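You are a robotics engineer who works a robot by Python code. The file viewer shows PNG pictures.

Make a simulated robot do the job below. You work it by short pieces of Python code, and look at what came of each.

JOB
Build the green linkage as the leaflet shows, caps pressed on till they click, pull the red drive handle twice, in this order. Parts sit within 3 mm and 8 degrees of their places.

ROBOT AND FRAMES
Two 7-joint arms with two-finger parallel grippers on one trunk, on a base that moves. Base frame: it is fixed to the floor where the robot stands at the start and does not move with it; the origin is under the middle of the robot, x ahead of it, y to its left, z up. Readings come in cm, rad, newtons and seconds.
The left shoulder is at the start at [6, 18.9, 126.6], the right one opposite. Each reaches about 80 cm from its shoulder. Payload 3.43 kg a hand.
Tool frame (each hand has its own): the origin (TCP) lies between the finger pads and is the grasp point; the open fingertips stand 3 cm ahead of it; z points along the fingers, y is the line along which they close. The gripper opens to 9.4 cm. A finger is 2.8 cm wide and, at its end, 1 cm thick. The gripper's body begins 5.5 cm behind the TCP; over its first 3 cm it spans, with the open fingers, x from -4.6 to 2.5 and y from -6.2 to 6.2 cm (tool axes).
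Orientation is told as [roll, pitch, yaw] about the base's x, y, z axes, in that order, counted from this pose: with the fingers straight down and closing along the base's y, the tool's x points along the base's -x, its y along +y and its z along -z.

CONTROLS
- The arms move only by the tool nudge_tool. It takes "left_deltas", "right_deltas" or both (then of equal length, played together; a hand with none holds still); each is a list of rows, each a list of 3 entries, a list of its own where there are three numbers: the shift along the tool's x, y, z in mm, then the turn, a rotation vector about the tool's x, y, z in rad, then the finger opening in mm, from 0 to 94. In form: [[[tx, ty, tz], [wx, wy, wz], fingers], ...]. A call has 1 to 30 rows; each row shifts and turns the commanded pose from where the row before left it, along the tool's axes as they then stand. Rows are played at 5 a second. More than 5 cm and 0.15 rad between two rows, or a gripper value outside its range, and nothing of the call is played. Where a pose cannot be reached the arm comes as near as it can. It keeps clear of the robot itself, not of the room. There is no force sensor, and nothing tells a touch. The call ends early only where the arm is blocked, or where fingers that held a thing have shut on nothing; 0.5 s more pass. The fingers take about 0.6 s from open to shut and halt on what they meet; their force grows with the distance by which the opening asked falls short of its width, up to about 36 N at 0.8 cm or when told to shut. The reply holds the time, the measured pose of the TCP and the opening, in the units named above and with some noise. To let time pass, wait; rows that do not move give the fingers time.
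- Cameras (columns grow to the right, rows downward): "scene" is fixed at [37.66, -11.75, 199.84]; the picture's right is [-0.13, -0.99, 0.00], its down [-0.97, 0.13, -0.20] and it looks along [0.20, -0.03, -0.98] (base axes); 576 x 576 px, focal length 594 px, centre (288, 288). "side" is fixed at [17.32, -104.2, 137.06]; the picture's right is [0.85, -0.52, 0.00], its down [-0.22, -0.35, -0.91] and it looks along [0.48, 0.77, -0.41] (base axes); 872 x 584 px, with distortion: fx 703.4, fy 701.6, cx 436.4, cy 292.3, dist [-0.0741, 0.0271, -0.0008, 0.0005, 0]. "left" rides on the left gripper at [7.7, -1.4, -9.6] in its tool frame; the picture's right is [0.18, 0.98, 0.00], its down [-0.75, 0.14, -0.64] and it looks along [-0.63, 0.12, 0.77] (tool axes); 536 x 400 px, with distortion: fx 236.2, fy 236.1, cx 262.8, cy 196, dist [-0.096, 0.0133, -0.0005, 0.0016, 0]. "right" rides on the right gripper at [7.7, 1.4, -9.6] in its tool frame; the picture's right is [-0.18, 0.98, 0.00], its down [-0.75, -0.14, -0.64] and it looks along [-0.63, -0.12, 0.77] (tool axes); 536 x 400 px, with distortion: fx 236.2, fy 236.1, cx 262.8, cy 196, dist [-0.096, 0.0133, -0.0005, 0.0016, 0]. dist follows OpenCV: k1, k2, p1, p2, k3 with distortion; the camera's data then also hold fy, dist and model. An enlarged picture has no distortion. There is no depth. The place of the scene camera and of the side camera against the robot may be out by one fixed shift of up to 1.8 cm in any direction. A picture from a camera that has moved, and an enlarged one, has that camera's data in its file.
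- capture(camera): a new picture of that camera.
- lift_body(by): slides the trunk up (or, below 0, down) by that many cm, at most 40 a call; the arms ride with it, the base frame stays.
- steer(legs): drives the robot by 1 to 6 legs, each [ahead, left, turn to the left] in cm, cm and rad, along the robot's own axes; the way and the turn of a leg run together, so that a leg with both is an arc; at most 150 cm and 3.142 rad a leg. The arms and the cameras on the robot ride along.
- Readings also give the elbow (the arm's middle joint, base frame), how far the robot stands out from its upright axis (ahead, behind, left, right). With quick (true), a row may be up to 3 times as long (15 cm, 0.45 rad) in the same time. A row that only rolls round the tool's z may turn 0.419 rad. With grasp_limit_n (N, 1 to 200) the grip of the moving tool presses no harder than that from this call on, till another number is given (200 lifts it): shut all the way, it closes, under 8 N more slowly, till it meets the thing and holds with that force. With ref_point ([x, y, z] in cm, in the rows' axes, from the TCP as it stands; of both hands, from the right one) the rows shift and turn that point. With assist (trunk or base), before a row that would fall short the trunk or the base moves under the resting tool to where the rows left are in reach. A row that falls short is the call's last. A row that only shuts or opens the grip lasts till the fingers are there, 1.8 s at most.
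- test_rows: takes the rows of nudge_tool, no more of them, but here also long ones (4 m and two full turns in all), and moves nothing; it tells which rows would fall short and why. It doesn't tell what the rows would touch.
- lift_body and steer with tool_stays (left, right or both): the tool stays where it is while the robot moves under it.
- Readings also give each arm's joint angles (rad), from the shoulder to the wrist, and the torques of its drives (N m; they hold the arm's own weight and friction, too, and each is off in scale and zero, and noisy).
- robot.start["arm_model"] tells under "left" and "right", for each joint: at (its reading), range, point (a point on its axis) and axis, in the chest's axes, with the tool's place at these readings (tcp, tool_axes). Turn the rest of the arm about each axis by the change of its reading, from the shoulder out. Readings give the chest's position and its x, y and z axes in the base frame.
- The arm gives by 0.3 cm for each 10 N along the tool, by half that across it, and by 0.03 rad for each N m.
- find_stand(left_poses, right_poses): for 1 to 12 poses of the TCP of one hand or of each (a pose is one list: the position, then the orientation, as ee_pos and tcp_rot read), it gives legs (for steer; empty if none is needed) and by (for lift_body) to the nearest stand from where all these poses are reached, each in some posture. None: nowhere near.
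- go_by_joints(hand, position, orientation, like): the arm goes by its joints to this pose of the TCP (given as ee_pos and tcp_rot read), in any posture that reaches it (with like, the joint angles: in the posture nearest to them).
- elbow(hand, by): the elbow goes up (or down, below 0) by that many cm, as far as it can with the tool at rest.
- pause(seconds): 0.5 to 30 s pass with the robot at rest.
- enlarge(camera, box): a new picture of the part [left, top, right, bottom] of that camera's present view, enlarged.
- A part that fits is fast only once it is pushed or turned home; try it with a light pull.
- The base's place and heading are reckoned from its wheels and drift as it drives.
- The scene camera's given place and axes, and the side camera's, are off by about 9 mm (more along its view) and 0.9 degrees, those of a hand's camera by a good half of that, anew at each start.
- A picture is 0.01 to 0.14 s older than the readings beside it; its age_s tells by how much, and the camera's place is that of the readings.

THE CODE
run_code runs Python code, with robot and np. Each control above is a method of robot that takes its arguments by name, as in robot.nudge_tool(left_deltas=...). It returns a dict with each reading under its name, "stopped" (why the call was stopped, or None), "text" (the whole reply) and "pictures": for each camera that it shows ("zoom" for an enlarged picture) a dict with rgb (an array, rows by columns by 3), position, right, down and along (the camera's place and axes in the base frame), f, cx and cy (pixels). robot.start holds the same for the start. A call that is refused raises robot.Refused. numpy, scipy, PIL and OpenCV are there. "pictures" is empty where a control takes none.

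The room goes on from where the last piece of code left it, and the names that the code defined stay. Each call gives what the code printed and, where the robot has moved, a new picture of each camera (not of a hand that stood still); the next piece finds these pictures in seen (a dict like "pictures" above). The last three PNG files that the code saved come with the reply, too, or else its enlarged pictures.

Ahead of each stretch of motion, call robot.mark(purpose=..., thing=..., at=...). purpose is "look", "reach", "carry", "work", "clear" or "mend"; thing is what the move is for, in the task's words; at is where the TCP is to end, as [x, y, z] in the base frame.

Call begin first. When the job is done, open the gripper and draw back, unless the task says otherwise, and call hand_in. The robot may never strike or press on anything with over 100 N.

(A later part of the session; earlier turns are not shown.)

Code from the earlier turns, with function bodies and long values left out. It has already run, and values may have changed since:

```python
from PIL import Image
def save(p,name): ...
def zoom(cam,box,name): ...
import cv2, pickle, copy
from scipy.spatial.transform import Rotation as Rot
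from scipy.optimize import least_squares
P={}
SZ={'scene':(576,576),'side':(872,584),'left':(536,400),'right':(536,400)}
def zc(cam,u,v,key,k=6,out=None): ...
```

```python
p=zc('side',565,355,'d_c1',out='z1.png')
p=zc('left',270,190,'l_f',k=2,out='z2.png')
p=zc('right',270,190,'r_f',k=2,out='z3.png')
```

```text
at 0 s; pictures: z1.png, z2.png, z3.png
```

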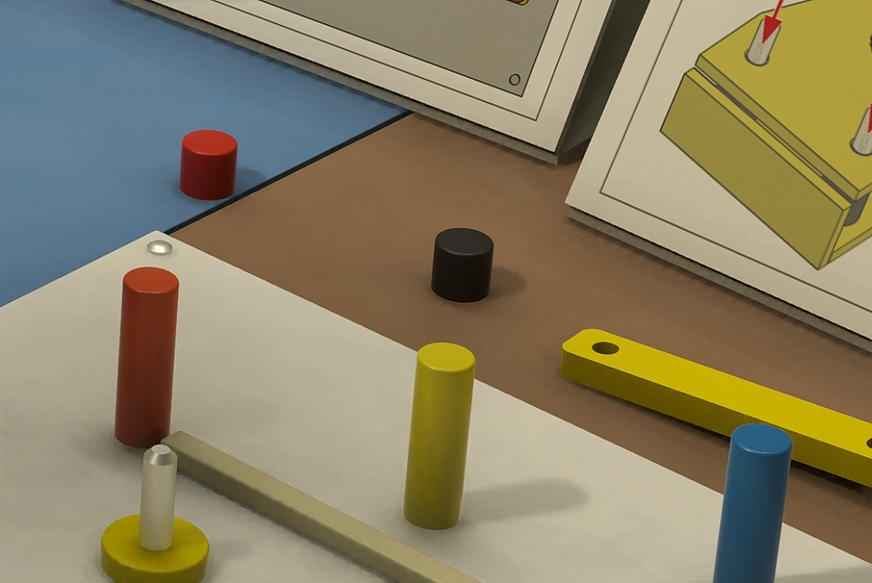

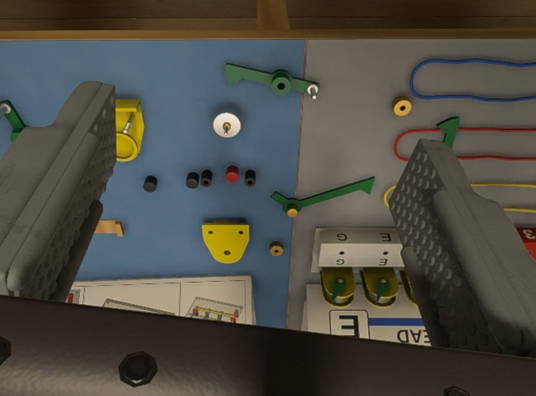

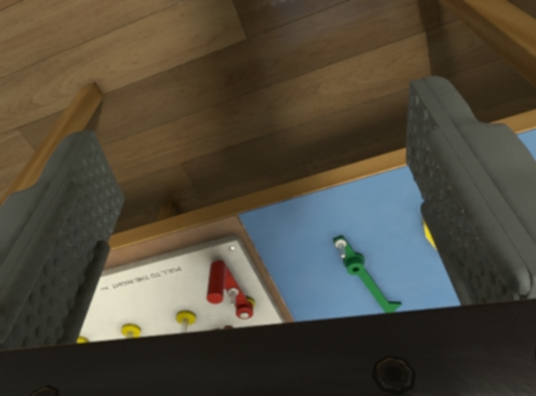

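```python
OBS=[]  # (pic, name, u, v, sigma)
def ob(pic,sig=1.5,**kw):
    for n,(u,v) in kw.items(): OBS.append((pic,n,float(u),float(v),sig))
ob('s_b1',post1=(401,187),pegR=(250,97),dpiv=(175,268),dpin=(216,358),handle=(273,461),scrFL=(202,549))
ob('s_b2',post1=(41,456),post2=(262,384),post3=(479,313),pegY=(68,238),pegB=(243,110),scrBR=(381,26))
ob('d_b1',post1=(635,350),pegR=(625,180),dpiv=(391,264),dpin=(290,278),handle=(160,252),scrFL=(66,432),scrBL=(634,147),red1=(684,42),Ltip=(137,21))
ob('d_b2',post2=(134,259),post3=(433,413),pegY=(150,31),pegB=(462,112),scrBR=(789,356),h0=(307,22),h1=(579,117))
ob('d_p1',Lhub=(572,421),Lpin=(490,445),Ltip=(731,299),blk2=(443,184),blk3=(319,134),sp2=(270,108),red2=(195,93),sp1=(167,57),st1=(198,209),st2=(288,258))
ob('s_p1',Lhub=(475,300),Lpin=(530,383),Ltip=(278,91),blk2=(18,240),st1=(112,480),st2=(234,440))
ob('s_p2',Shub=(252,527),Spin=(137,535),Stip=(411,461),blk3=(451,65),sp2=(402,92),red2=(317,139),sp1=(246,142),mot=(374,331),brass=(49,55))
ob('s_p3',Mhub=(258,232),Mpin=(218,128),Mtip=(391,431),nut1=(539,460),Ktip=(505,167))
ob('d_p2',Shub=(279,408),Spin=(241,343),Stip=(395,492),Mhub=(298,131),Mpin=(379,84),Mtip=(144,231),nut1=(141,270),Ktip=(417,226),brass=(700,241),sp1=(673,324),red2=(701,361),sp2=(775,376),blk3=(823,401),mot=(505,366),st1=(703,476),st2=(793,525))
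ob('l_p1',Shub=(345,101),Spin=(405,120),Stip=(254,103),mot=(246,185),blk2=(108,280),blk3=(185,274),sp2=(210,273),red2=(257,263),sp1=(289,273),brass=(365,328),st1=(65,183),Ktip=(514,265))
ob('l_b1',post1=(235,213),post2=(121,213),post3=(8,213),pegR=(318,273),pegY=(237,298),pegB=(161,323),dpiv=(359,206),dpin=(322,165),handle=(251,124),scrFL=(336,69),scrBR=(138,314),h0=(377,354),h1=(286,362),h2=(196,369),h3=(105,377))
ob('r_b1',dpiv=(431,260),dpin=(402,232),handle=(356,216),scrFL=(400,88))
ob('r_p1',Lhub=(232,191),Lpin=(193,150),Ltip=(375,298))
ob('r_p2',Shub=(288,108),Spin=(389,110),Stip=(139,140),mot=(157,243),brass=(263,346),sp1=(172,313))
ob('s_c1',red1=(48,328),blk1=(270,240),h0=(422,227),scrBL=(176,445),pegR=(430,547))
ob('s_bar',h1=(88,353),h2=(293,269),h3=(497,186),scrBR=(381,416),pegB=(243,500))
ob('d_bar',h1=(76,174),h2=(374,277),h3=(704,392),scrBR=(284,410))
ob('d_c1',red1=(209,142),blk1=(464,242),h0=(605,348),scrBL=(160,247),pegR=(151,280),pegY=(446,357),pegB=(761,438),post1=(161,450))
def Rc(p):
    R=np.array([p['right'],p['down'],p['along']]).T
    U,_,Vt=np.linalg.svd(R); return U@Vt
CAL={c:np.zeros(6) for c in SZ}
def campose(p,cal=None):
    d=(cal or CAL)[p['cam']]; R=Rc(p)
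    return p['position']+R@d[:3], R@Rot.from_rotvec(d[3:]).as_matrix()
def proj(p,X,cal=None):
    c,R=campose(p,cal); q=(np.atleast_2d(X)-c)@R
    return np.stack([p['cx']+p['f']*q[:,0]/q[:,2],p['cy']+p['f']*q[:,1]/q[:,2]],1)
def ray(p,u,v,cal=None):
    c,R=campose(p,cal); d=R@np.array([(u-p['cx'])/p['f'],(v-p['cy'])/p['f'],1]); return c,d/np.linalg.norm(d)
def tri(lst):
    A=np.zeros((3,3));b=np.zeros(3)
    for k,u,v in lst:
        c,d=ray(P[k],u,v); M=np.eye(3)-np.outer(d,d); A+=M; b+=M@c
    return np.linalg.solve(A,b)
names=sorted({o[1] for o in OBS})
X0={n:tri([(o[0],o[2],o[3]) for o in OBS if o[1]==n]) for n in names}
cams=['scene','side','left','right']
LEV=[['post1','post2','post3'],['pegR','pegY','pegB'],['scrFL','scrBL','scrBR'],['blk1','blk2','blk3'],['red1','red2'],['Lhub','Shub'],['Lpin','Spin'],['Ltip','Stip']]
def unpack(x):
    cal={c:x[6*i:6*i+6] for i,c in enumerate(cams)}; sh=x[24:27]
    return cal,sh,{n:x[27+3*i:30+3*i] for i,n in enumerate(names)}
def res(x):
    cal,sh,X=unpack(x); r=[]
    for k,n,u,v,s in OBS: r+=list((proj(P[k],X[n],cal)[0]-[u,v])/s)
    for c,k in (('scene','s_b1'),('side','d_b1')):
        r+=list((cal[c][:3]-Rc(P[k]).T@sh)/np.array([.45,.45,.8]))+list(cal[c][3:]/0.009)
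    for c in ('left','right'): r+=list(cal[c][:3]/np.array([.25,.25,.45]))+list(cal[c][3:]/0.005)
    r+=list(sh/0.8)
    for g in LEV:
        z=np.array([X[n][2] for n in g]); r+=list((z-z.mean())/0.02)
    return np.array(r)
x0=np.concatenate([np.zeros(27)]+[X0[n] for n in names])
s=least_squares(res,x0,x_scale='jac')
CAL,sh,X=unpack(s.x)
print(s.cost,len(s.fun)-len(x0),sh)
for c in cams: print(c,CAL[c])
C=np.linalg.inv(s.jac.T@s.jac); sd=np.sqrt(np.diag(C))
for i,n in enumerate(names): print(n,X[n],sd[27+3*i:30+3*i])
for k,n,u,v,sg in OBS:
    e=proj(P[k],X[n])[0]-[u,v]
    if np.abs(e).max()>1.5: print(k,n,e)
```

```text
25.06045075003485 178 [-1.212 -0.448 -0.208]
scene [ 0.847  1.107 -0.363  0.004  0.003  0.   ]
side [-1.173  0.824 -0.936  0.002  0.01  -0.001]
left [-0.108  0.18  -0.209 -0.003 -0.008 -0.004]
right [ 0.13  -0.109  0.317  0.001 -0.    -0.014]
Ktip [63.252 25.581 80.49 ] [0.376 0.331 0.419]
Lhub [ 65.093 -17.749  81.704] [0.356 0.224 0.392]
Lpin [ 61.784 -19.143  82.572] [0.34  0.221 0.387]
Ltip [ 73.771 -12.029  80.573] [0.4   0.232 0.401]
Mhub [61.901 33.517 81.73 ] [0.379 0.375 0.417]
Mpin [65.417 34.314 82.62 ] [0.396 0.382 0.416]
Mtip [54.795 29.902 80.597] [0.345 0.349 0.416]
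Shub [52.895 10.959 81.707] [0.314 0.251 0.393]
Spin [53.034 14.567 82.571] [0.317 0.266 0.388]
Stip [54.544  5.677 80.574] [0.318 0.234 0.4  ]
blk1 [ 87.675 -31.405  81.555] [0.478 0.289 0.398]
blk2 [69.334 -2.5   81.558] [0.38  0.231 0.398]
blk3 [67.756  2.796 81.557] [0.374 0.239 0.398]
brass [69.904 16.317 81.753] [0.398 0.289 0.41 ]
dpin [ 65.699 -31.988  84.369] [0.358 0.261 0.376]
dpiv [ 69.262 -31.322  83.349] [0.375 0.263 0.382]
h0 [ 87.718 -36.968  80.932] [0.479 0.309 0.401]
h1 [ 89.71  -44.728  81.368] [0.493 0.343 0.398]
h2 [ 91.723 -52.474  81.81 ] [0.509 0.381 0.397]
h3 [ 93.71  -60.225  82.26 ] [0.526 0.422 0.396]
handle [ 61.365 -32.86   86.879] [0.337 0.258 0.363]
mot [58.513  5.946 83.767] [0.332 0.236 0.387]
nut1 [53.06  24.831 81.335] [0.331 0.319 0.408]
pegB [ 81.673 -47.829  85.747] [0.444 0.344 0.372]
pegR [ 74.182 -34.342  85.742] [0.398 0.278 0.371]
pegY [ 77.921 -41.094  85.74 ] [0.421 0.31  0.372]
post1 [ 70.773 -39.173  84.437] [0.385 0.293 0.376]
post2 [ 72.283 -47.047  84.44 ] [0.398 0.329 0.377]
post3 [ 73.802 -54.9    84.432] [0.412 0.368 0.377]
red1 [ 85.416 -23.091  81.583] [0.464 0.263 0.399]
red2 [65.778  7.586 81.584] [0.368 0.251 0.399]
scrBL [ 80.579 -26.953  81.348] [0.436 0.268 0.393]
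scrBR [ 85.934 -54.718  81.342] [0.477 0.383 0.394]
scrFL [ 59.887 -30.977  81.347] [0.333 0.252 0.392]
sp1 [65.9    9.923 81.969] [0.371 0.259 0.4  ]
sp2 [66.926  4.495 81.984] [0.372 0.243 0.398]
st1 [60.09  -4.891 84.086] [0.333 0.216 0.381]
st2 [60.895 -9.056 84.057] [0.335 0.218 0.381]
l_p1 st1 [ 0.659 -1.816]
l_b1 pegR [-1.832  0.764]
l_b1 dpin [-0.181  2.347]
at 0 s; pictures: none, as the robot has not moved
```

```python
def full(cam,key):
    r=robot.capture(camera=cam); p=dict(r['pictures'][cam]); p['cam']=cam; P[key]=p; return r
r=full('scene','s_full'); print(r.keys(), r['text'])
def onz(k,u,v,z):
    c,d=ray(P[k],u,v); return c+d*(z-c[2])/d[2]
th=np.arctan2(*(X['post1']-X['post3'])[[1,0]])-np.pi/2; print('th',th,np.degrees(th))
def uv(p): return np.array([np.cos(th)*p[0]+np.sin(th)*p[1],-np.sin(th)*p[0]+np.cos(th)*p[1],p[2]])
for n,(u,v,z) in dict(edge1=(155,371,80),edge2=(357,305,80),edge3=(575,233,80),leafG1=(136,199,80),leafG2=(318,131,80),leafS=(331,137,80),foot1=(212,372,0),foot2=(457,290,0),base1=(255,459,25),base2=(255,459,35),baseL=(184,520,30),baseR=(328,510,30)).items(): print(n,onz('s_full',u,v,z),uv(onz('s_full',u,v,z)))
zc('side',436,292,'d_full',k=1)
print('leaf top',uv(tri([('s_full',70,68),('d_full',463,133)])))
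for k in ('l_p1','l_b1','l_f','r_b1','r_p1','r_f'): print(k,P[k]['position'],P[k]['along'],P[k]['right'])
zc('scene',255,480,'tmp',k=3,out='z1.png')
zc('scene',330,330,'tmp2',k=1.7,out='z2.png')
def pose(p,yaw): return [float(p[0]),float(p[1]),float(p[2]),0,0,float(yaw)]
Lp=[pose([*X[n][:2],z],y) for n,z,y in (('Mhub',83.7,1.6),('Shub',83.7,-0.9),('post1',85.5,0.8),('post2',85.5,-1.4),('blk2',83.5,0),('blk3',83.5,1.6),('red2',83.5,1.6),('dpin',86,0))]
Rp=[pose([*X[n][:2],z],y) for n,z,y in (('Lhub',83.7,0.4),('post3',85.5,0.2),('blk1',83.5,0.2),('red1',83.5,0.2),('h1',83.5,1.8),('h2',83.5,1.8),('handle',87,0.2))]
r=robot.find_stand(left_poses=Lp,right_poses=Rp); print(r['text'])
```

```text
dict_keys(['stopped', 'text', 'taken', 'pictures']) taken
th 0.19022744695968097 10.899229858338442
edge1 [48.005 12.563 80.   ] [49.514  3.26  80.   ]
edge2 [ 55.794 -29.685  80.   ] [ 49.174 -39.699  80.   ]
edge3 [ 64.795 -77.655  80.   ] [ 48.943 -88.506  80.   ]
leafG1 [84.783 13.289 80.   ] [85.766 -2.982 80.   ]
leafG2 [ 95.063 -27.388  80.   ] [ 88.17  -44.868  80.   ]
leafS [ 93.283 -29.989  80.   ] [ 85.93  -47.087  80.   ]
foot1 [52.836 10.415  0.   ] [53.853  0.237  0.   ]
foot2 [ 69.249 -76.108   0.   ] [ 53.609 -87.829   0.   ]
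base1 [24.771 -1.84  25.   ] [23.976 -6.49  25.   ]
base2 [25.435 -2.445 35.   ] [24.514 -7.211 35.   ]
baseL [11.953 18.829 30.   ] [15.298 16.229 30.   ]
baseR [  9.192 -20.093  30.   ] [  5.227 -21.468  30.   ]
leaf top [100.118  -2.34  107.665]
l_p1 [ 33.23   4.88 126.39] [ 0.63   0.118 -0.767] [-0.184  0.983  0.   ]
l_b1 [ 33.23   4.88 126.39] [ 0.63   0.118 -0.767] [-0.184  0.983  0.   ]
l_f [ 33.23   4.88 126.39] [ 0.63   0.118 -0.767] [-0.184  0.983  0.   ]
r_b1 [ 26.26 -22.45 116.42] [ 0.63  -0.118 -0.768] [0.184 0.983 0.   ]
r_p1 [ 26.26 -22.45 116.42] [ 0.63  -0.118 -0.768] [0.184 0.983 0.   ]
r_f [ 26.26 -22.45 116.42] [ 0.63  -0.118 -0.768] [0.184 0.983 0.   ]
legs: None
by: None
at 0 s; pictures: scene, side, z1.png, z2.png
```

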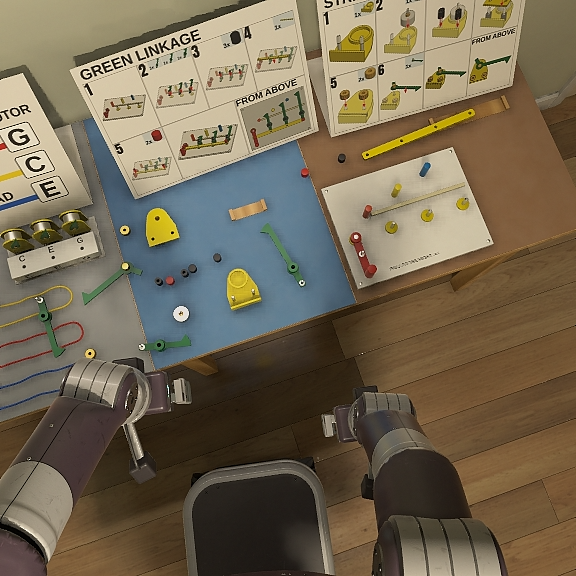

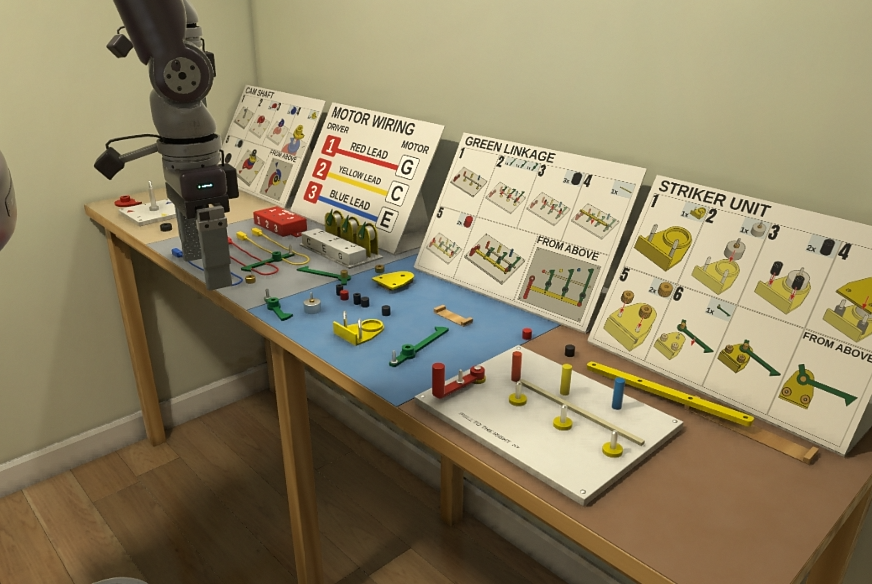

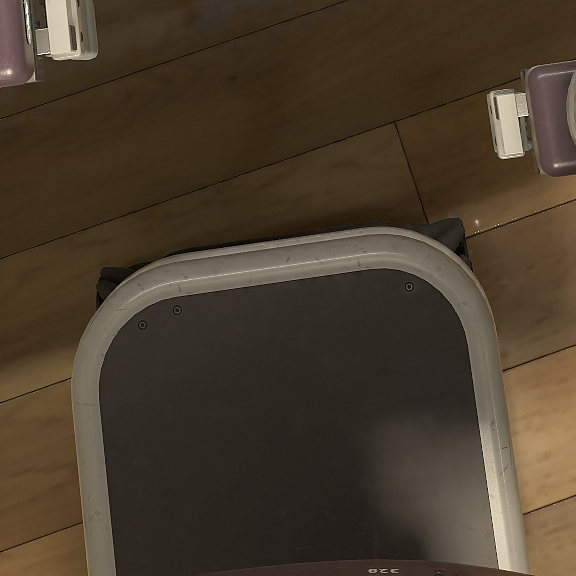

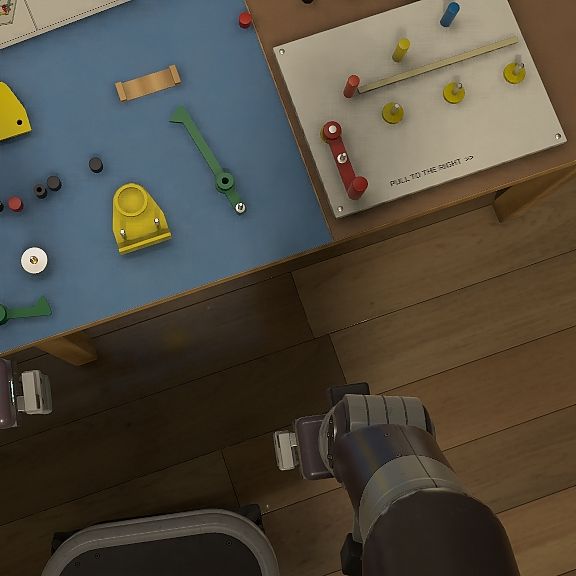

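```python
R0=np.diag([-1.,1,-1])
def Rrpy(r): return Rot.from_euler('xyz',r).as_matrix()@R0
def Ryaw(y): return Rrpy([0,0,y])
AM=robot.start['arm_model']
def fk(h,q):
    m=AM[h]; R=np.eye(3); t=np.zeros(3); pts=[]
    for i in range(7):
        a=np.array(m['axis'][i]); a/=np.linalg.norm(a); p=np.array(m['point'][i]); pts.append(R@p+t)
        Ri=Rot.from_rotvec(a*(q[i]-m['at'][i])).as_matrix()
        t=t+R@(p-Ri@p); R=R@Ri
    return R@np.array(m['tcp'])+t, R@np.array(m['tool_axes']).T, np.array(pts)
def ik(h,p,R,q0=None):
    rg=np.array(AM[h]['range']); q0=np.array(AM[h]['at']) if q0 is None else q0
    def f(q):
        a,b,_=fk(h,q); return np.r_[a-p,30*Rot.from_matrix(b@R.T).as_rotvec(),0.02*(q-q0)]
    s=least_squares(f,np.clip(q0,rg[:,0]+.03,rg[:,1]-.03),bounds=(rg[:,0]+.02,rg[:,1]-.02)); return s.x,np.linalg.norm(s.fun[:6])
def xy(u,v,z=0): return np.array([np.cos(th)*u-np.sin(th)*v,np.sin(th)*u+np.cos(th)*v,z])
ub,vb=29,-36.4
for h,L in (('left',Lp),('right',Rp)):
    for p in L:
        for dz in (0,8):
            q,e=ik(h,uv(p[:3])-[ub+.19,vb,126.53-dz],Ryaw(p[5]-th)); print(h,uv(p[:3]),dz,q,round(e,3))
print(xy(ub,vb))
print(onz('s_full',193,473,10),onz('s_full',315,458,10))
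# sizes
def at_axis(k,u,v,Pt):
    c,d=ray(P[k],u,v); t=((Pt[:2]-c[:2])@d[:2])/(d[:2]@d[:2]); q=c+t*d; return q[2],np.linalg.norm(q[:2]-Pt[:2])
print('disc top',at_axis('d_b1',576,441,X['post1']),at_axis('d_b1',683,442,X['post1']))
print('hub',at_axis('d_p1',536,422,X['Lhub']),at_axis('d_p1',608,421,X['Lhub']),'flange',at_axis('d_p1',528,458,X['Lhub']),at_axis('d_p1',617,456,X['Lhub']),at_axis('d_p1',617,473,X['Lhub']))
print('cap',at_axis('d_c1',434,241,X['blk1']),at_axis('d_c1',494,243,X['blk1']),at_axis('d_c1',431,287,X['blk1']))
print('red',at_axis('d_c1',181,142,X['red1']),at_axis('d_c1',237,143,X['red1']),at_axis('d_c1',180,187,X['red1']))
print('post',at_axis('d_b1',618,361,X['post1']),at_axis('d_b1',652,362,X['post1']))
print('pin',at_axis('d_b1',278,292,X['dpin']),at_axis('d_b1',302,292,X['dpin']),at_axis('d_b1',265,343,X['dpin']))
print('handle',at_axis('d_b1',122,252,X['handle']),at_axis('d_b1',197,252,X['handle']),at_axis('d_b1',122,417,X['handle']))
```

```text
left [67.122 21.208 83.7  ] 0 [ 0.878  1.531  0.003  0.995 -0.002  0.613  0.533] 0.0
left [67.122 21.208 83.7  ] 8 [ 0.878  1.274  0.039  1.194 -0.002  0.635  0.533] 0.0
left [54.013  0.76  83.7  ] 0 [ 0.765  1.014  0.569  1.796  0.005 -0.238 -1.86 ] 0.0
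left [54.013  0.76  83.7  ] 8 [ 0.765  0.741  0.543  2.008  0.008 -0.15  -1.863] 0.0
left [ 62.09  -51.849  85.5  ] 0 [-0.904  1.26   0.171  1.365  0.002  0.347  1.512] 0.0
left [ 62.09  -51.849  85.5  ] 8 [-0.904  1.027  0.174  1.524  0.002  0.418  1.512] 0.0
left [ 62.083 -59.866  85.5  ] 0 [-1.003  1.469  0.015  1.045  0.002  0.613 -0.588] 0.0
left [ 62.083 -59.866  85.5  ] 8 [-1.003  1.228  0.04   1.223  0.002  0.652 -0.588] 0.0
left [ 67.61  -15.565  83.5  ] 0 [ 0.058  1.111  0.397  1.675  0.012 -0.041 -0.26 ] 0.0
left [ 67.61  -15.565  83.5  ] 8 [ 0.058  0.853  0.39   1.86  -0.012  0.04  -0.236] 0.0
left [ 67.062 -10.066  83.5  ] 0 [ 0.227  1.033  0.551  1.56   0.416 -0.002  0.766] 0.0
left [ 67.062 -10.066  83.5  ] 8 [ 0.227  0.833  0.429  1.825 -0.012  0.056  1.195] 0.0
left [66.026 -4.989 83.5  ] 0 [ 0.383  1.085  0.453  1.607  0.339 -0.003  0.688] 0.0
left [66.026 -4.989 83.5  ] 8 [ 0.383  0.847  0.408  1.817 -0.012  0.071  1.039] 0.0
left [ 58.466 -43.834  86.   ] 0 [-0.845  1.064  0.356  1.658  0.011  0.064  0.643] 0.0
left [ 58.466 -43.834  86.   ] 8 [-0.844  0.818  0.34   1.822  0.005  0.162  0.65 ] 0.0
right [ 60.563 -29.736  83.7  ] 0 [-0.785  1.112  0.417  1.525  0.014  0.088  0.561] 0.0
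right [ 60.563 -29.736  83.7  ] 8 [-0.785  0.85   0.432  1.692  0.007  0.168  0.568] 0.0
right [ 62.09  -67.864  85.5  ] 0 [ 0.437  0.945  0.576  1.713  0.001 -0.092 -0.448] 0.0
right [ 62.09  -67.864  85.5  ] 8 [ 0.437  0.728  0.467  1.954  0.016 -0.007 -0.463] 0.001
right [ 80.155 -47.417  83.5  ] 0 [-0.172  1.345  0.196  1.175  0.002  0.427  0.16 ] 0.0
right [ 80.155 -47.417  83.5  ] 8 [-0.171  1.093  0.23   1.344  0.001  0.476  0.16 ] 0.0
right [ 79.509 -38.825  83.5  ] 0 [-0.354  1.398  0.153  1.1    0.002  0.492  0.342] 0.0
right [ 79.509 -38.825  83.5  ] 8 [-0.353  1.143  0.193  1.274  0.002  0.533  0.342] 0.0
right [ 79.634 -60.883  83.5  ] 0 [ 0.126  1.32   0.217  1.21   0.001  0.395 -1.737] 0.0
right [ 79.634 -60.883  83.5  ] 8 [ 0.126  1.069  0.249  1.378  0.001  0.447 -1.737] 0.0
right [ 80.147 -68.871  83.5  ] 0 [ 0.294  1.389  0.16   1.113  0.     0.481 -1.904] 0.0
right [ 80.147 -68.871  83.5  ] 8 [ 0.294  1.135  0.199  1.286  0.     0.523 -1.904] 0.0
right [ 54.045 -43.87   87.   ] 0 [-0.539  0.797  0.77   1.89  -0.004 -0.316  0.533] 0.0
right [ 54.045 -43.87   87.   ] 8 [-0.539  0.506  0.713  2.111 -0.006 -0.187  0.534] 0.0
[ 35.359 -30.26    0.   ]
[22.251 18.412 10.   ] [ 21.557 -19.291  10.   ]
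disc top (np.float64(81.78916658545808), np.float64(1.2775371029611189)) (np.float64(82.00056257623206), np.float64(1.2718723625220048))
hub (np.float64(81.6809350219186), np.float64(0.9856042240089667)) (np.float64(81.67338048215942), np.float64(0.9789440162617074)) flange (np.float64(80.56546596457142), np.float64(1.2223248289656379)) (np.float64(80.57899353839413), np.float64(1.2160842737994055)) (np.float64(80.04519231002394), np.float64(1.211896396217519))
cap (np.float64(81.48349248054585), np.float64(0.808122589555086)) (np.float64(81.61937337755765), np.float64(0.8126490335278086)) (np.float64(80.03399176817992), np.float64(0.775465798652008))
red (np.float64(81.52372081669125), np.float64(0.8081636810384746)) (np.float64(81.61989508490439), np.float64(0.7919257422277468)) (np.float64(80.05744831978343), np.float64(0.7567970523434175))
post (np.float64(84.10836351081416), np.float64(0.38916214558415996)) (np.float64(84.15335844176182), np.float64(0.41444141050417993))
pin (np.float64(83.9754405786968), np.float64(0.2738807705947351)) (np.float64(83.99311638656842), np.float64(0.3154163457879574)) (np.float64(82.50799947789307), np.float64(0.5696118782330956))
handle (np.float64(86.8829870023795), np.float64(0.8906214395037467)) (np.float64(86.89703154341116), np.float64(0.8806389298508971)) (np.float64(82.30445340987559), np.float64(0.881735315064051))
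at 0 s; pictures: none, as the robot has not moved
```

```python
st=robot.start
b=np.array(st['robot x, y, heading']); goal=xy(ub,vb)[:2]; dth=th-b[2]
a=b[2]+dth/2; d=goal-b[:2]
leg=np.array([[np.cos(a),np.sin(a)],[-np.sin(a),np.cos(a)]])@d/np.sinc(dth/2/np.pi)
robot.mark(purpose='reach',thing='green linkage board',at=[float(v) for v in xy(ub+33.8,vb-23.8,106.9)])
st=robot.steer(legs=[[float(leg[0]),float(leg[1]),float(dth)]])
print(st['text'])
```

```text
time_s: 3.2
left_ee_pos: [74.17, -16.61, 116.76]
left_tcp_rot: [0.002, 0.005, 0.186]
left_gripper_width: 9.41
left_joint angles: [-0.344, 0.368, 0.07, 1.93, 0.0, 0.775, 0.344]
left_joint torques: [-0.19, -8.44, -6.75, -3.63, -0.04, -0.01, 0.01]
left_elbow: [52.97, -13.4, 154.33]
right_ee_pos: [72.8, -47.72, 106.67]
right_tcp_rot: [0.002, 0.004, 0.187]
right_gripper_width: 9.38
right_joint angles: [0.178, 0.26, 0.417, 2.161, 0.002, 0.305, -0.18]
right_joint torques: [0.3, -9.86, -5.87, -1.7, 0.05, -0.17, -0.06]
right_elbow: [61.24, -47.76, 151.9]
trunk travel left (down, up): [-83.8, 15.2]
robot x, y, heading: [34.8, -30.85, 0.19]
stands out: [46.2, 26.2, 27.1, 30.2]
chest position: [35.27, -30.49, 126.56]
chest axes: [[0.9826, 0.1859, -0.002], [-0.1859, 0.9826, 0.0011], [0.0021, -0.0007, 1.0]]
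at 3 s; pictures: scene, right, left, side
```

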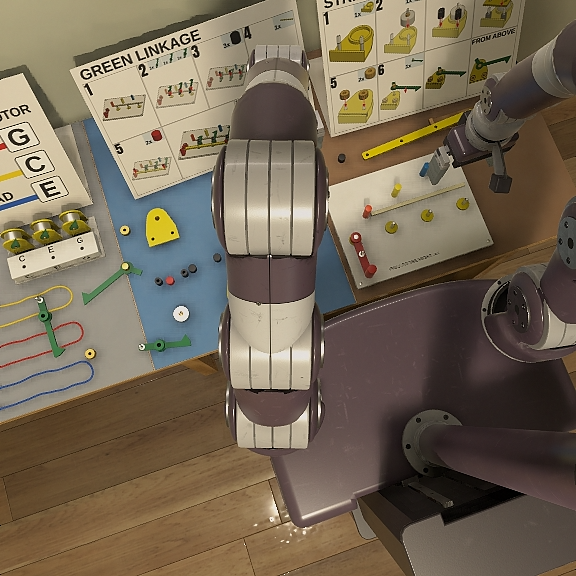

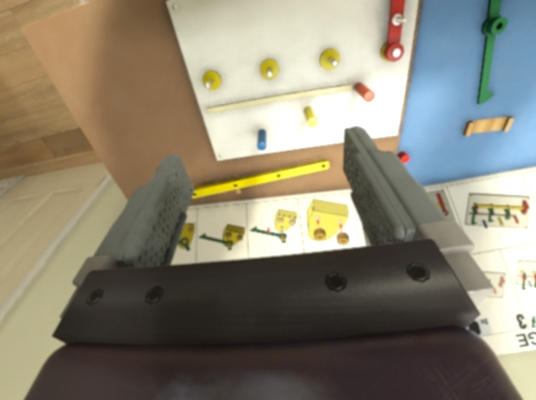

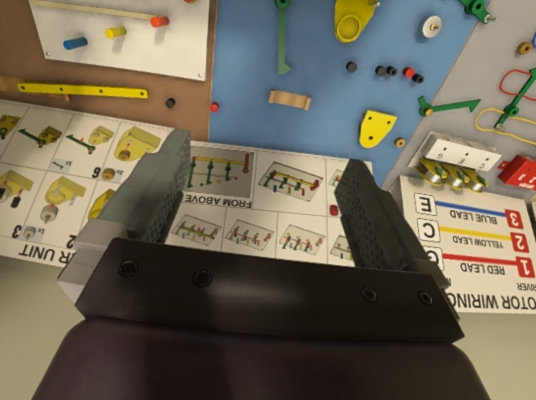

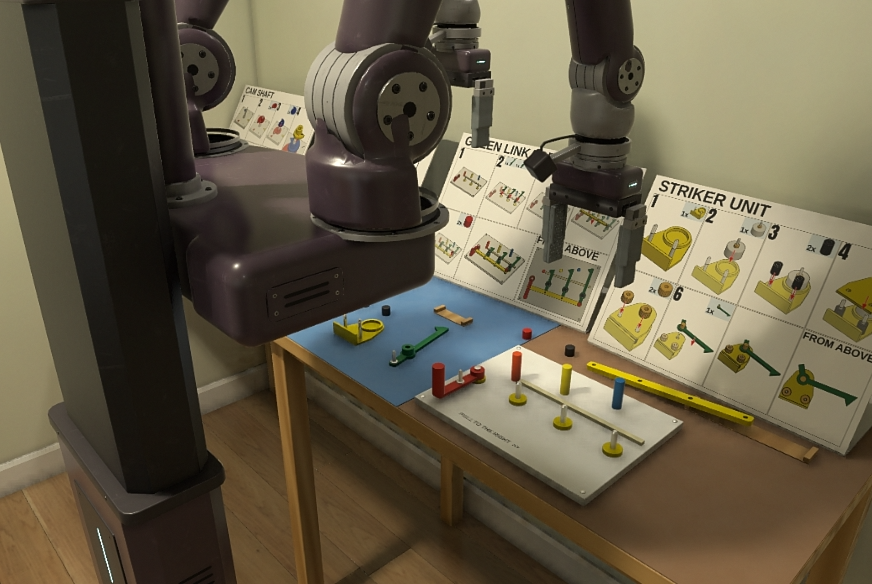

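```python
def projfull(cam,Xp):
    r=robot.capture(camera=cam); p=dict(r['pictures'][cam]); p['cam']=cam
    c,R=campose(p); q=(np.atleast_2d(Xp)-c)@R
    K=np.array([[p['f'],0,p['cx']],[0,p.get('fy',p['f']),p['cy']],[0,0,1]])
    return cv2.projectPoints(q,np.zeros(3),np.zeros(3),K,np.array(p.get('dist',np.zeros(5))))[0][:,0]
def zat(cam,Xp,key,k=6,out=None):
    u,v=projfull(cam,Xp)[0]; return zc(cam,u,v,key,k,out)
RAD=dict(post1=.22,post2=.22,post3=.22,pegR=.7,pegY=.7,pegB=.7,dpiv=.47,dpin=.16,handle=.88,scrFL=.35,scrBL=.35,scrBR=.35,red1=.79,red2=.79,blk1=.79,blk2=.79,blk3=.79,h0=.35,h1=.35,h2=.35,h3=.35,Lhub=.43,Mhub=.43,Shub=.43,Lpin=.16,Mpin=.16,Spin=.16,sp1=.33,sp2=.33,brass=.65,nut1=.36,mot=.12,st1=.2,st2=.2)
def circ(c,r,n=48,R=np.eye(3)):
    a=np.linspace(0,2*np.pi,n,endpoint=False); return c+np.c_[r*np.cos(a),r*np.sin(a),0*a]@R.T
def over(key,out,pts=None,sc=2,extra=[]):
    p=P[key]; im=cv2.resize(p['rgb'],None,fx=sc,fy=sc,interpolation=cv2.INTER_CUBIC).copy(); H,W=p['rgb'].shape[:2]
    L=[(n,X[n],RAD.get(n,.05)) for n in (X if pts is None else pts)]+extra
    for n,c,r in L:
        q=proj(p,c)[0]
        if 0<q[0]<W and 0<q[1]<H:
            e=(proj(p,circ(c,r,24))+.5)*sc-.5
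            for a in e: cv2.circle(im,(int(round(a[0])),int(round(a[1]))),0,(255,0,255),-1)
            cv2.putText(im,n,(int(e[:,0].max()+3),int(q[1]*sc)),0,.4,(0,255,255),1)
    Image.fromarray(im).save(out)
zc('right',350,70,'r1a',k=3); zc('right',260,120,'r1b',k=3); zc('right',455,95,'r1c',k=2.2)
zc('left',130,70,'l1a',k=2.5); zc('left',385,65,'l1b',k=3)
for k in ('r1a','l1a'): print(P[k]['position'],P[k]['along'],P[k]['right'])
for k in ('right','left'): print(seen[k]['position'],seen[k]['along'])
over('r1a','z1.png');over('l1a','z2.png');over('l1b','z3.png')
```

```text
[ 65.08 -47.77 116.55] [ 0.639  0.002 -0.769] [-0.002  1.     0.001]
[ 66.84 -19.45 126.27] [ 0.597  0.233 -0.768] [-0.361  0.932  0.002]
[ 65.08 -47.77 116.55] [ 0.639  0.002 -0.769]
[ 66.84 -19.45 126.27] [ 0.597  0.233 -0.768]
at 3 s; pictures: z1.png, z2.png, z3.png
```

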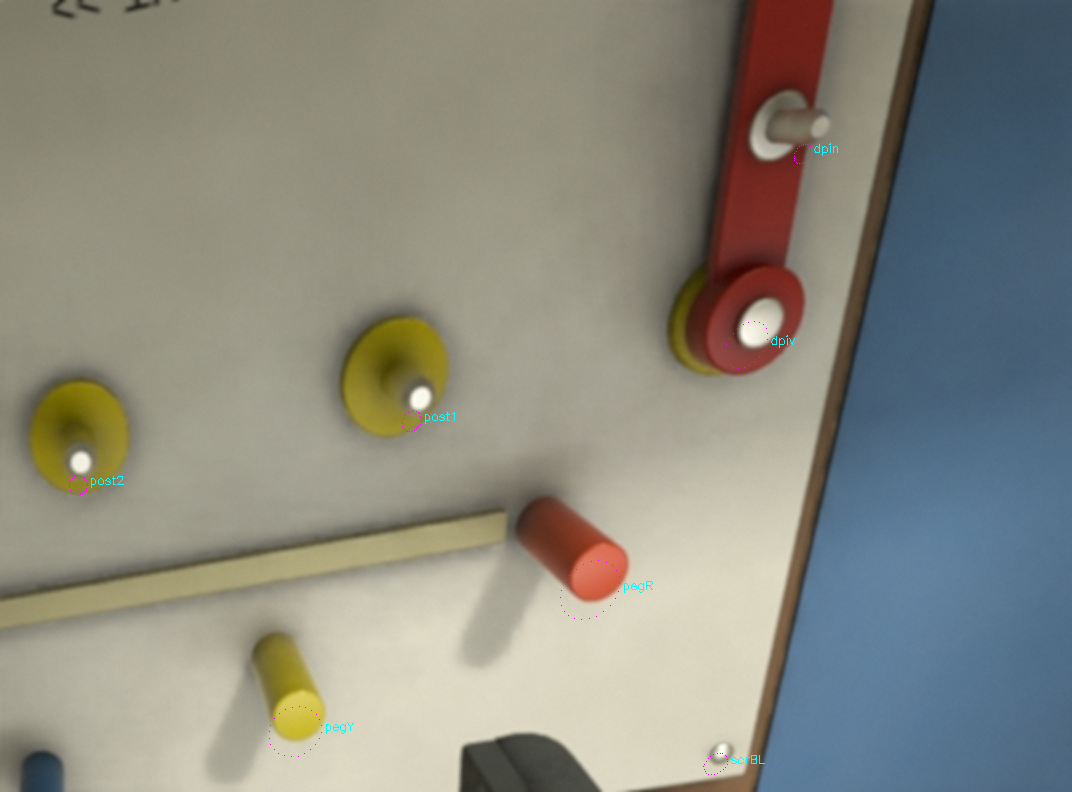

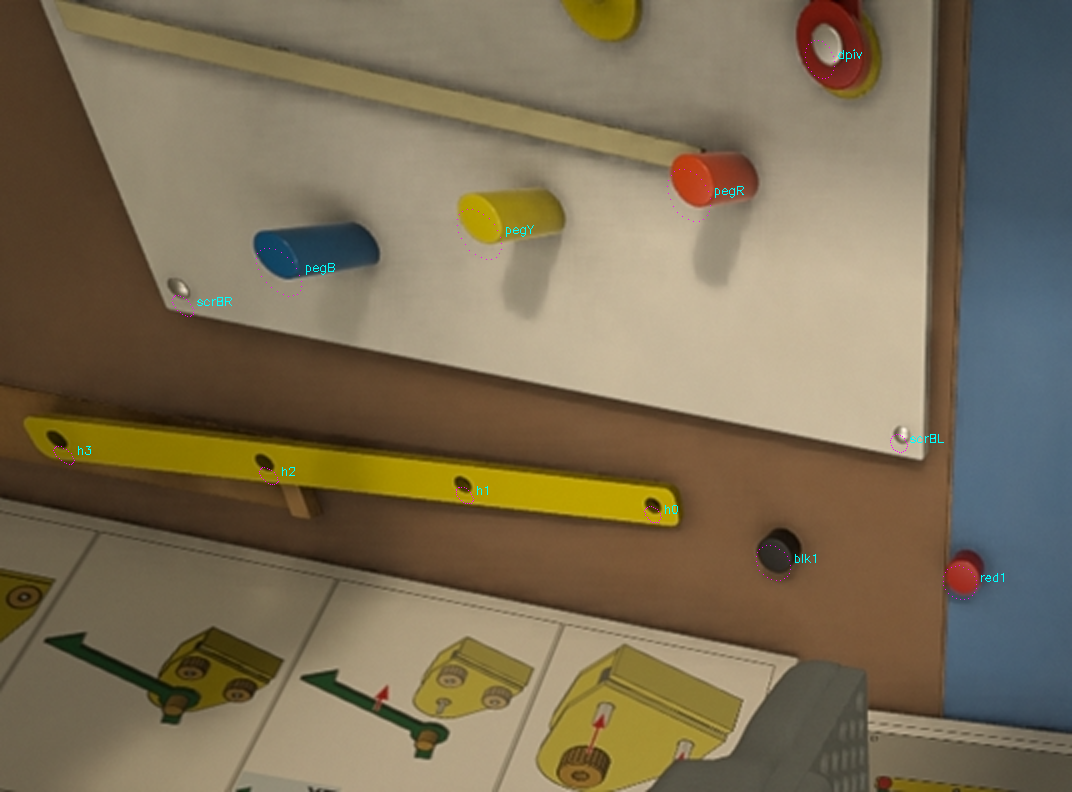

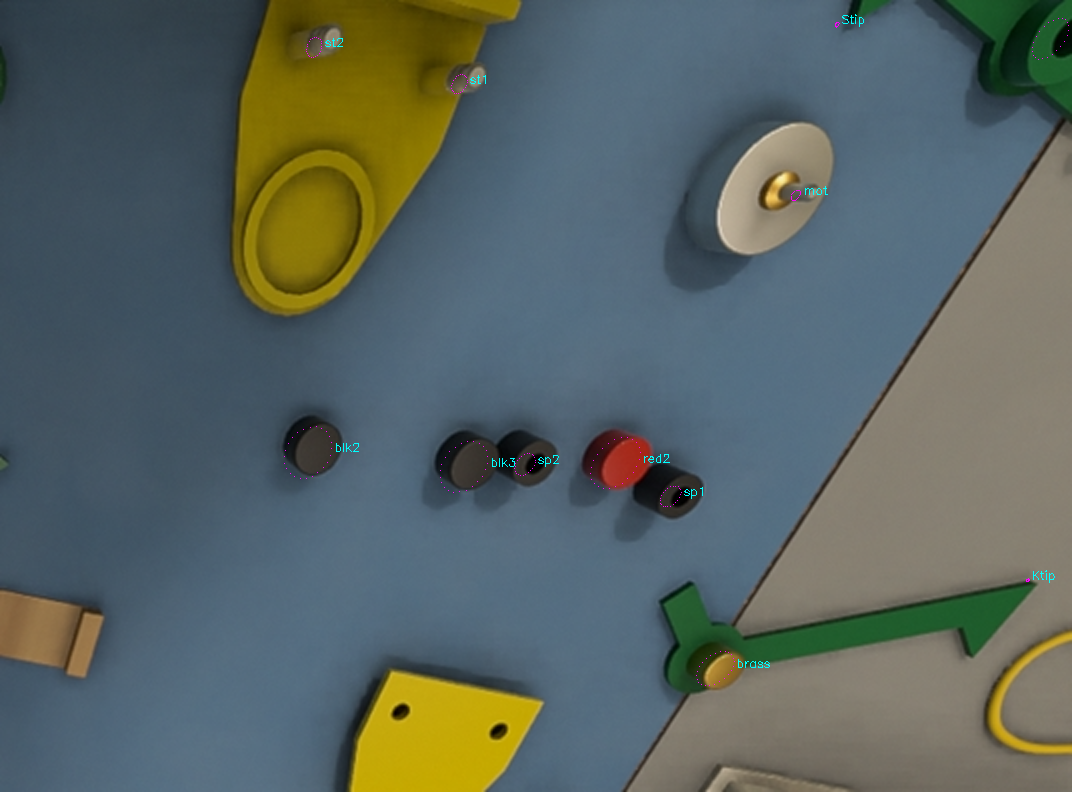

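```python
from scipy import ndimage as ndi
from scipy.sparse import lil_matrix
# nominal camera in tool
NOM={}
for h,sy in (('left',-1),('right',1)):
    p=robot.start['pictures'][h]; Rt=np.array(AM[h]['tool_axes']).T; Rt=np.array(robot.start['chest axes']).T@Rt
    Rt=Rrpy(robot.start[h+'_tcp_rot'])
    NOM[h]=(np.array([7.65,sy*1.41,-9.58]),Rt.T@Rc(p))
def toolpose(p):
    t,R=NOM[p['cam']]; Rt=Rc(p)@R.T; return p['position']-Rt@t,Rt
STOP={}   # id -> (hand,p,R)
def stop_of(p):
    k=(p['cam'],)+tuple(np.round(p['position'],3))+tuple(np.round(p['along'],4))
    if k not in STOP: STOP[k]=toolpose(p)
    return k
def now(h):
    p=dict(robot.capture(camera=h)['pictures'][h]); p['cam']=h; return stop_of(p)
for k,p in P.items():
    if p['cam'] in NOM: p['stops']={p['cam']:stop_of(p)}
PRE={P['l_p1']['stops']['left'],P['r_b1']['stops']['right']}
_zc=zc
def zc(cam,u,v,key,k=6,out=None):
    p=_zc(cam,u,v,key,k,out)
    p['stops']={cam:stop_of(p)} if cam in NOM else {h:now(h) for h in NOM}
    return p
DS={}; ODO=np.zeros(3)
def stoppose(k,ds=None,odo=None):
    p,R=STOP[k]; d=(DS if ds is None else ds).get(k)
    if d is not None: p=p+d[:3]; R=cv2.Rodrigues(d[3:])[0]@R
    if k in PRE:
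        o=ODO if odo is None else odo; Rz=cv2.Rodrigues(np.array([0,0,o[2]]))[0]; p=Rz@p+[o[0],o[1],0]; R=Rz@R
    return p,R
def campose(p,cal=None,ds=None,odo=None):
    d=(cal or CAL)[p['cam']]
    if p['cam'] in NOM:
        k=p['stops'][p['cam']] if 'stops' in p else stop_of(p)
        a,Rt=stoppose(k,ds,odo); t,Rn=NOM[p['cam']]; c=a+Rt@t; R=Rt@Rn
    else:
        if 'R' not in p: p['R']=Rc(p)
        c=p['position']; R=p['R']
    return c+R@d[:3],R@cv2.Rodrigues(d[3:])[0]
def wpt(p,n,Xs=None,ds=None):
    x=(Xs or X)[n]
    if n[:2] in('L_','R_'):
        a,R=stoppose(p['stops']['left' if n[0]=='L' else 'right'],ds); return a+R@x
    return x
PRI=[]  # (names, func(*pts)->residuals)
SH=sh.copy()
def solve(show=()):
    global CAL,DS,ODO,SH
    nm=sorted({o[1] for o in OBS}|{n for g,_ in PRI for n in g})
    sk=set()
    for k,n,*_ in OBS:
        p=P[k]
        if p['cam'] in NOM: sk.add(p['stops'][p['cam']])
        if n[:2] in('L_','R_'): sk.add(p['stops']['left' if n[0]=='L' else 'right'])
    sk=[k for k in STOP if k in sk]; o=30+6*len(sk)
    by={}
    for k,n,u,v,s in OBS: by.setdefault(k,[]).append((n,u,v,s))
    def un(x): return {c:x[6*i:6*i+6] for i,c in enumerate(cams)},x[24:27],x[27:30],{k:x[30+6*i:36+6*i] for i,k in enumerate(sk)},{n:x[o+3*i:o+3*i+3] for i,n in enumerate(nm)}
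    def rpic(k,cal,od,ds,Xs):
        p=P[k];L=by[k]; c,R=campose(p,cal,ds,od); q=(np.array([wpt(p,l[0],Xs,ds) for l in L])-c)@R
        A=np.array([l[1:] for l in L]); return ((np.array([p['cx'],p['cy']])+p['f']*q[:,:2]/q[:,2:]-A[:,:2])/A[:,2:]).ravel()
    def rpri(cal,sh,od,ds,Xs):
        r=[]
        for c,k in (('scene','s_b1'),('side','d_b1')): r+=[(cal[c][:3]-P[k]['R'].T@sh)/np.array([.45,.45,.8]),cal[c][3:]/0.009]
        for c in NOM: r+=[cal[c][:3]/np.array([.25,.25,.45]),cal[c][3:]/0.006]
        r+=[sh/0.8,od/np.array([1,1,.02])]
        for k in sk: r.append(ds[k]/np.array([.04,.04,.04,.0015,.0015,.0015]))
        for g in LEV:
            z=np.array([Xs[n][2] for n in g]); r.append((z-z.mean())/0.02)
        for g,f in PRI: r.append(np.atleast_1d(f(*[Xs[n] for n in g])))
        return np.concatenate(r)
    for k in ('s_b1','d_b1'): P[k]['R']=Rc(P[k])
    x=np.concatenate([CAL[c] for c in cams]+[SH,ODO]+[DS.get(k,np.zeros(6)) for k in sk]+[X[n] for n in nm]).astype(float)
    dep={}
    for k,L in by.items():
        p=P[k]; i=cams.index(p['cam']); d=list(range(6*i,6*i+6))
        for s_ in p.get('stops',{}).values():
            if s_ in sk: j=sk.index(s_); d+=list(range(30+6*j,36+6*j))+([27,28,29] if s_ in PRE else [])
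        for l in L: j=nm.index(l[0]); d+=list(range(o+3*j,o+3*j+3))
        dep[k]=sorted(set(d))
    cal,sh,od,ds,Xs=un(x)
    for it in range(4):
        Js=[];rs=[]
        for k in list(by)+[None]:
            f=(lambda:rpic(k,cal,od,ds,Xs)) if k else (lambda:rpri(cal,sh,od,ds,Xs))
            r=f(); J=np.zeros((len(r),len(x)))
            for j in (dep[k] if k else range(len(x))):
                x[j]+=1e-6; J[:,j]=(f()-r)/1e-6; x[j]-=1e-6
            w=1/np.sqrt(np.maximum(1,np.abs(r)/2)) if k else np.ones(len(r))
            Js.append(J*w[:,None]);rs.append(r*w)
        J=np.vstack(Js);r=np.concatenate(rs); H=J.T@J+1e-6*np.eye(len(x)); dx=-np.linalg.solve(H,J.T@r); x+=dx
        if np.abs(dx).max()<2e-3: break
    CAL,SH,ODO,DS=cal,sh,od,ds; X.update(Xs); sd=np.sqrt(np.diag(np.linalg.inv(H)))
    print('chi2',round(r@r,1),'dof',len(r)-len(x),'odo',ODO)
    for i,c in enumerate(cams): print(c,CAL[c],sd[6*i:6*i+3])
    print('last stops',[ (k[0],ds[k]) for k in sk[-2:]])
    for n in show: i=nm.index(n); print(n,X[n],sd[o+3*i:o+3*i+3])
    for k,L in by.items():
        e=rpic(k,cal,od,ds,Xs).reshape(-1,2)
        for l,ee in zip(L,e):
            if np.abs(ee).max()>2: print('  res',k,l[0],ee*l[3])
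def refine(key,c,r,guess=None,win=6,R=np.eye(3)):
    p=P[key]
    if 'g' not in p:
        im=np.sqrt(p['rgb'].astype(np.float32)+8)
        p['g']=[(ndi.gaussian_filter(im[...,i],1.0,order=(0,1)),ndi.gaussian_filter(im[...,i],1.0,order=(1,0))) for i in range(3)]
    q=proj(p,c)[0]; e=proj(p,circ(c,r,64,R))-q; t=np.roll(e,-1,0)-np.roll(e,1,0); nn=np.c_[t[:,1],-t[:,0]]; nn/=np.linalg.norm(nn,axis=1)[:,None]
    def sc(C,s):
        pts=C[:,None,:]+s*e[None]; tot=0
        for gx,gy in p['g']:
            co=[pts[...,1],pts[...,0]]; tot=tot+(ndi.map_coordinates(gx,co,order=1)*nn[:,0]+ndi.map_coordinates(gy,co,order=1)*nn[:,1])**2
        return (tot**.25).mean(1)
    g=q if guess is None else np.array(guess,float); s0=1
    for w,stp,ss in ((win,1,[.9,.95,1,1.05,1.1]),(1,.25,[.97,.985,1,1.015,1.03])):
        a=np.arange(-w,w+.01,stp); C=g+np.stack(np.meshgrid(a,a),-1).reshape(-1,2)
        S=np.array([sc(C,s0*s) for s in ss]); i,j=np.unravel_index(S.argmax(),S.shape); g=C[j]; s0*=ss[i]
    return g,s0,S.max(),g-q
def auto(key,sig=1.2,win=4,sc=1,**kw):
    for n,g in kw.items():
        p=P[key]; g0=None if g is None else (np.array(g)+.5)/sc-.5
        g,s,S,d=refine(key,wpt(p,n),RAD[n],g0,win); OBS.append((key,n,g[0],g[1],sig)); print(key,n,g.round(1),'scale %.2f score %.2f'%(s,S),'shift',d.round(1))
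def ob2(key,sig=1.5,sc=2,**kw): ob(key,sig,**{n:(np.array(g)+.5)/sc-.5 for n,g in kw.items()})
auto('r1a',sc=2,post1=(420,398),post2=(80,462),dpin=(820,126),dpiv=(761,322),pegR=(599,571),pegY=(298,715))
ob2('r1a',scrBL=(721,753))
auto('l1a',sc=2,dpiv=(826,45),pegR=(692,180),pegY=(480,218),pegB=(276,254),h0=(653,506),h1=(462,484),h2=(264,462),h3=(57,440),blk1=(775,555),red1=(962,578))
ob2('l1a',scrBL=(902,434),scrBR=(178,288))
auto('l1b',sc=2,blk2=(317,449),blk3=(472,463),sp2=(534,462),red2=(626,461),sp1=(681,495),brass=(723,670))
ob2('l1b',st2=(334,41),st1=(480,78),mot=(817,192),Ktip=(1036,583),Stip=(854,28))
solve(['post1','post3','Lhub','Shub','Mhub','h1'])
over('r1b','z1.png');over('r1c','z2.png')
p_,R_=stoppose(now('right'))
zat('side',p_+R_@[0,0,-1],'d_rh1',k=5,out='z3.png')
```

```text
r1a post1 [209.8 198.8] scale 1.10 score 1.61 shift [  4.3 -11.4]
r1a post2 [ 40.  230.8] scale 1.10 score 1.57 shift [  1.3 -11.5]
r1a dpin [409.5  63. ] scale 1.07 score 1.01 shift [  8.7 -13.4]
r1a dpiv [380. 161.] scale 1.03 score 1.70 shift [  7.3 -11. ]
r1a pegR [299.2 286. ] scale 0.98 score 1.28 shift [ 4.7 -8.9]
r1a pegY [149.  357.5] scale 0.98 score 1.15 shift [ 1.9 -8. ]
l1a dpiv [413.2  21.8] scale 1.05 score 1.72 shift [ 3.6 -7.6]
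l1a pegR [345.8  90. ] scale 1.00 score 1.20 shift [ 1.6 -7.4]
l1a pegY [240. 109.] scale 0.96 score 1.22 shift [ 0.7 -7.8]
l1a pegB [138.  127.2] scale 1.00 score 1.30 shift [-1.1 -8.5]
l1a h0 [326.2 252.5] scale 0.92 score 1.63 shift [ 0.2 -4.4]
l1a h1 [231.  241.8] scale 0.93 score 1.58 shift [-0.9 -5.5]
l1a h2 [131.8 230.8] scale 0.94 score 1.55 shift [-2.1 -6.8]
l1a h3 [ 28.2 219.2] scale 0.95 score 1.51 shift [-3.2 -7.9]
l1a blk1 [386.8 277.5] scale 1.00 score 1.12 shift [ 0.5 -3.6]
l1a red1 [480.8 288.2] scale 1.00 score 1.15 shift [ 1.2 -2.7]
l1b blk2 [159.  224.8] scale 1.00 score 1.13 shift [ 5.5 -1.2]
l1b blk3 [237. 232.] scale 1.00 score 1.07 shift [ 5.6 -1. ]
l1b sp2 [267.2 231.5] scale 0.89 score 1.64 shift [ 5.2 -0.3]
l1b red2 [313.  231.5] scale 1.00 score 1.33 shift [5.9 0.3]
l1b sp1 [340.2 248. ] scale 0.91 score 1.56 shift [5.4 0.2]
l1b brass [361.5 335. ] scale 1.05 score 1.35 shift [4.4 1.1]
chi2 63.9 dof 238 odo [-0.163  0.507 -0.007]
scene [ 0.447  1.596 -0.25   0.006  0.006  0.003] [0.36  0.416 0.549]
side [-1.907  0.567 -0.939  0.001  0.014  0.001] [0.368 0.329 0.557]
left [-0.194  0.09  -0.18  -0.005 -0.007 -0.009] [0.198 0.195 0.304]
right [ 0.167 -0.014  0.33  -0.001  0.001 -0.016] [0.2   0.191 0.308]
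last stops [('right', array([ 0.004,  0.008, -0.006,  0.   , -0.   ,  0.   ])), ('left', array([ 0.   , -0.009, -0.011, -0.001, -0.   ,  0.001]))]
post1 [ 70.412 -39.06   84.645] [0.25  0.199 0.363]
post3 [ 73.391 -54.768  84.641] [0.264 0.234 0.364]
Lhub [ 64.813 -17.664  81.908] [0.253 0.223 0.378]
Shub [52.735 10.976 81.912] [0.288 0.346 0.379]
Mhub [61.79  33.408 81.928] [0.33  0.479 0.399]
h1 [ 89.31  -44.689  81.582] [0.305 0.222 0.381]
at 3 s; pictures: z1.png, z2.png, z3.png
```

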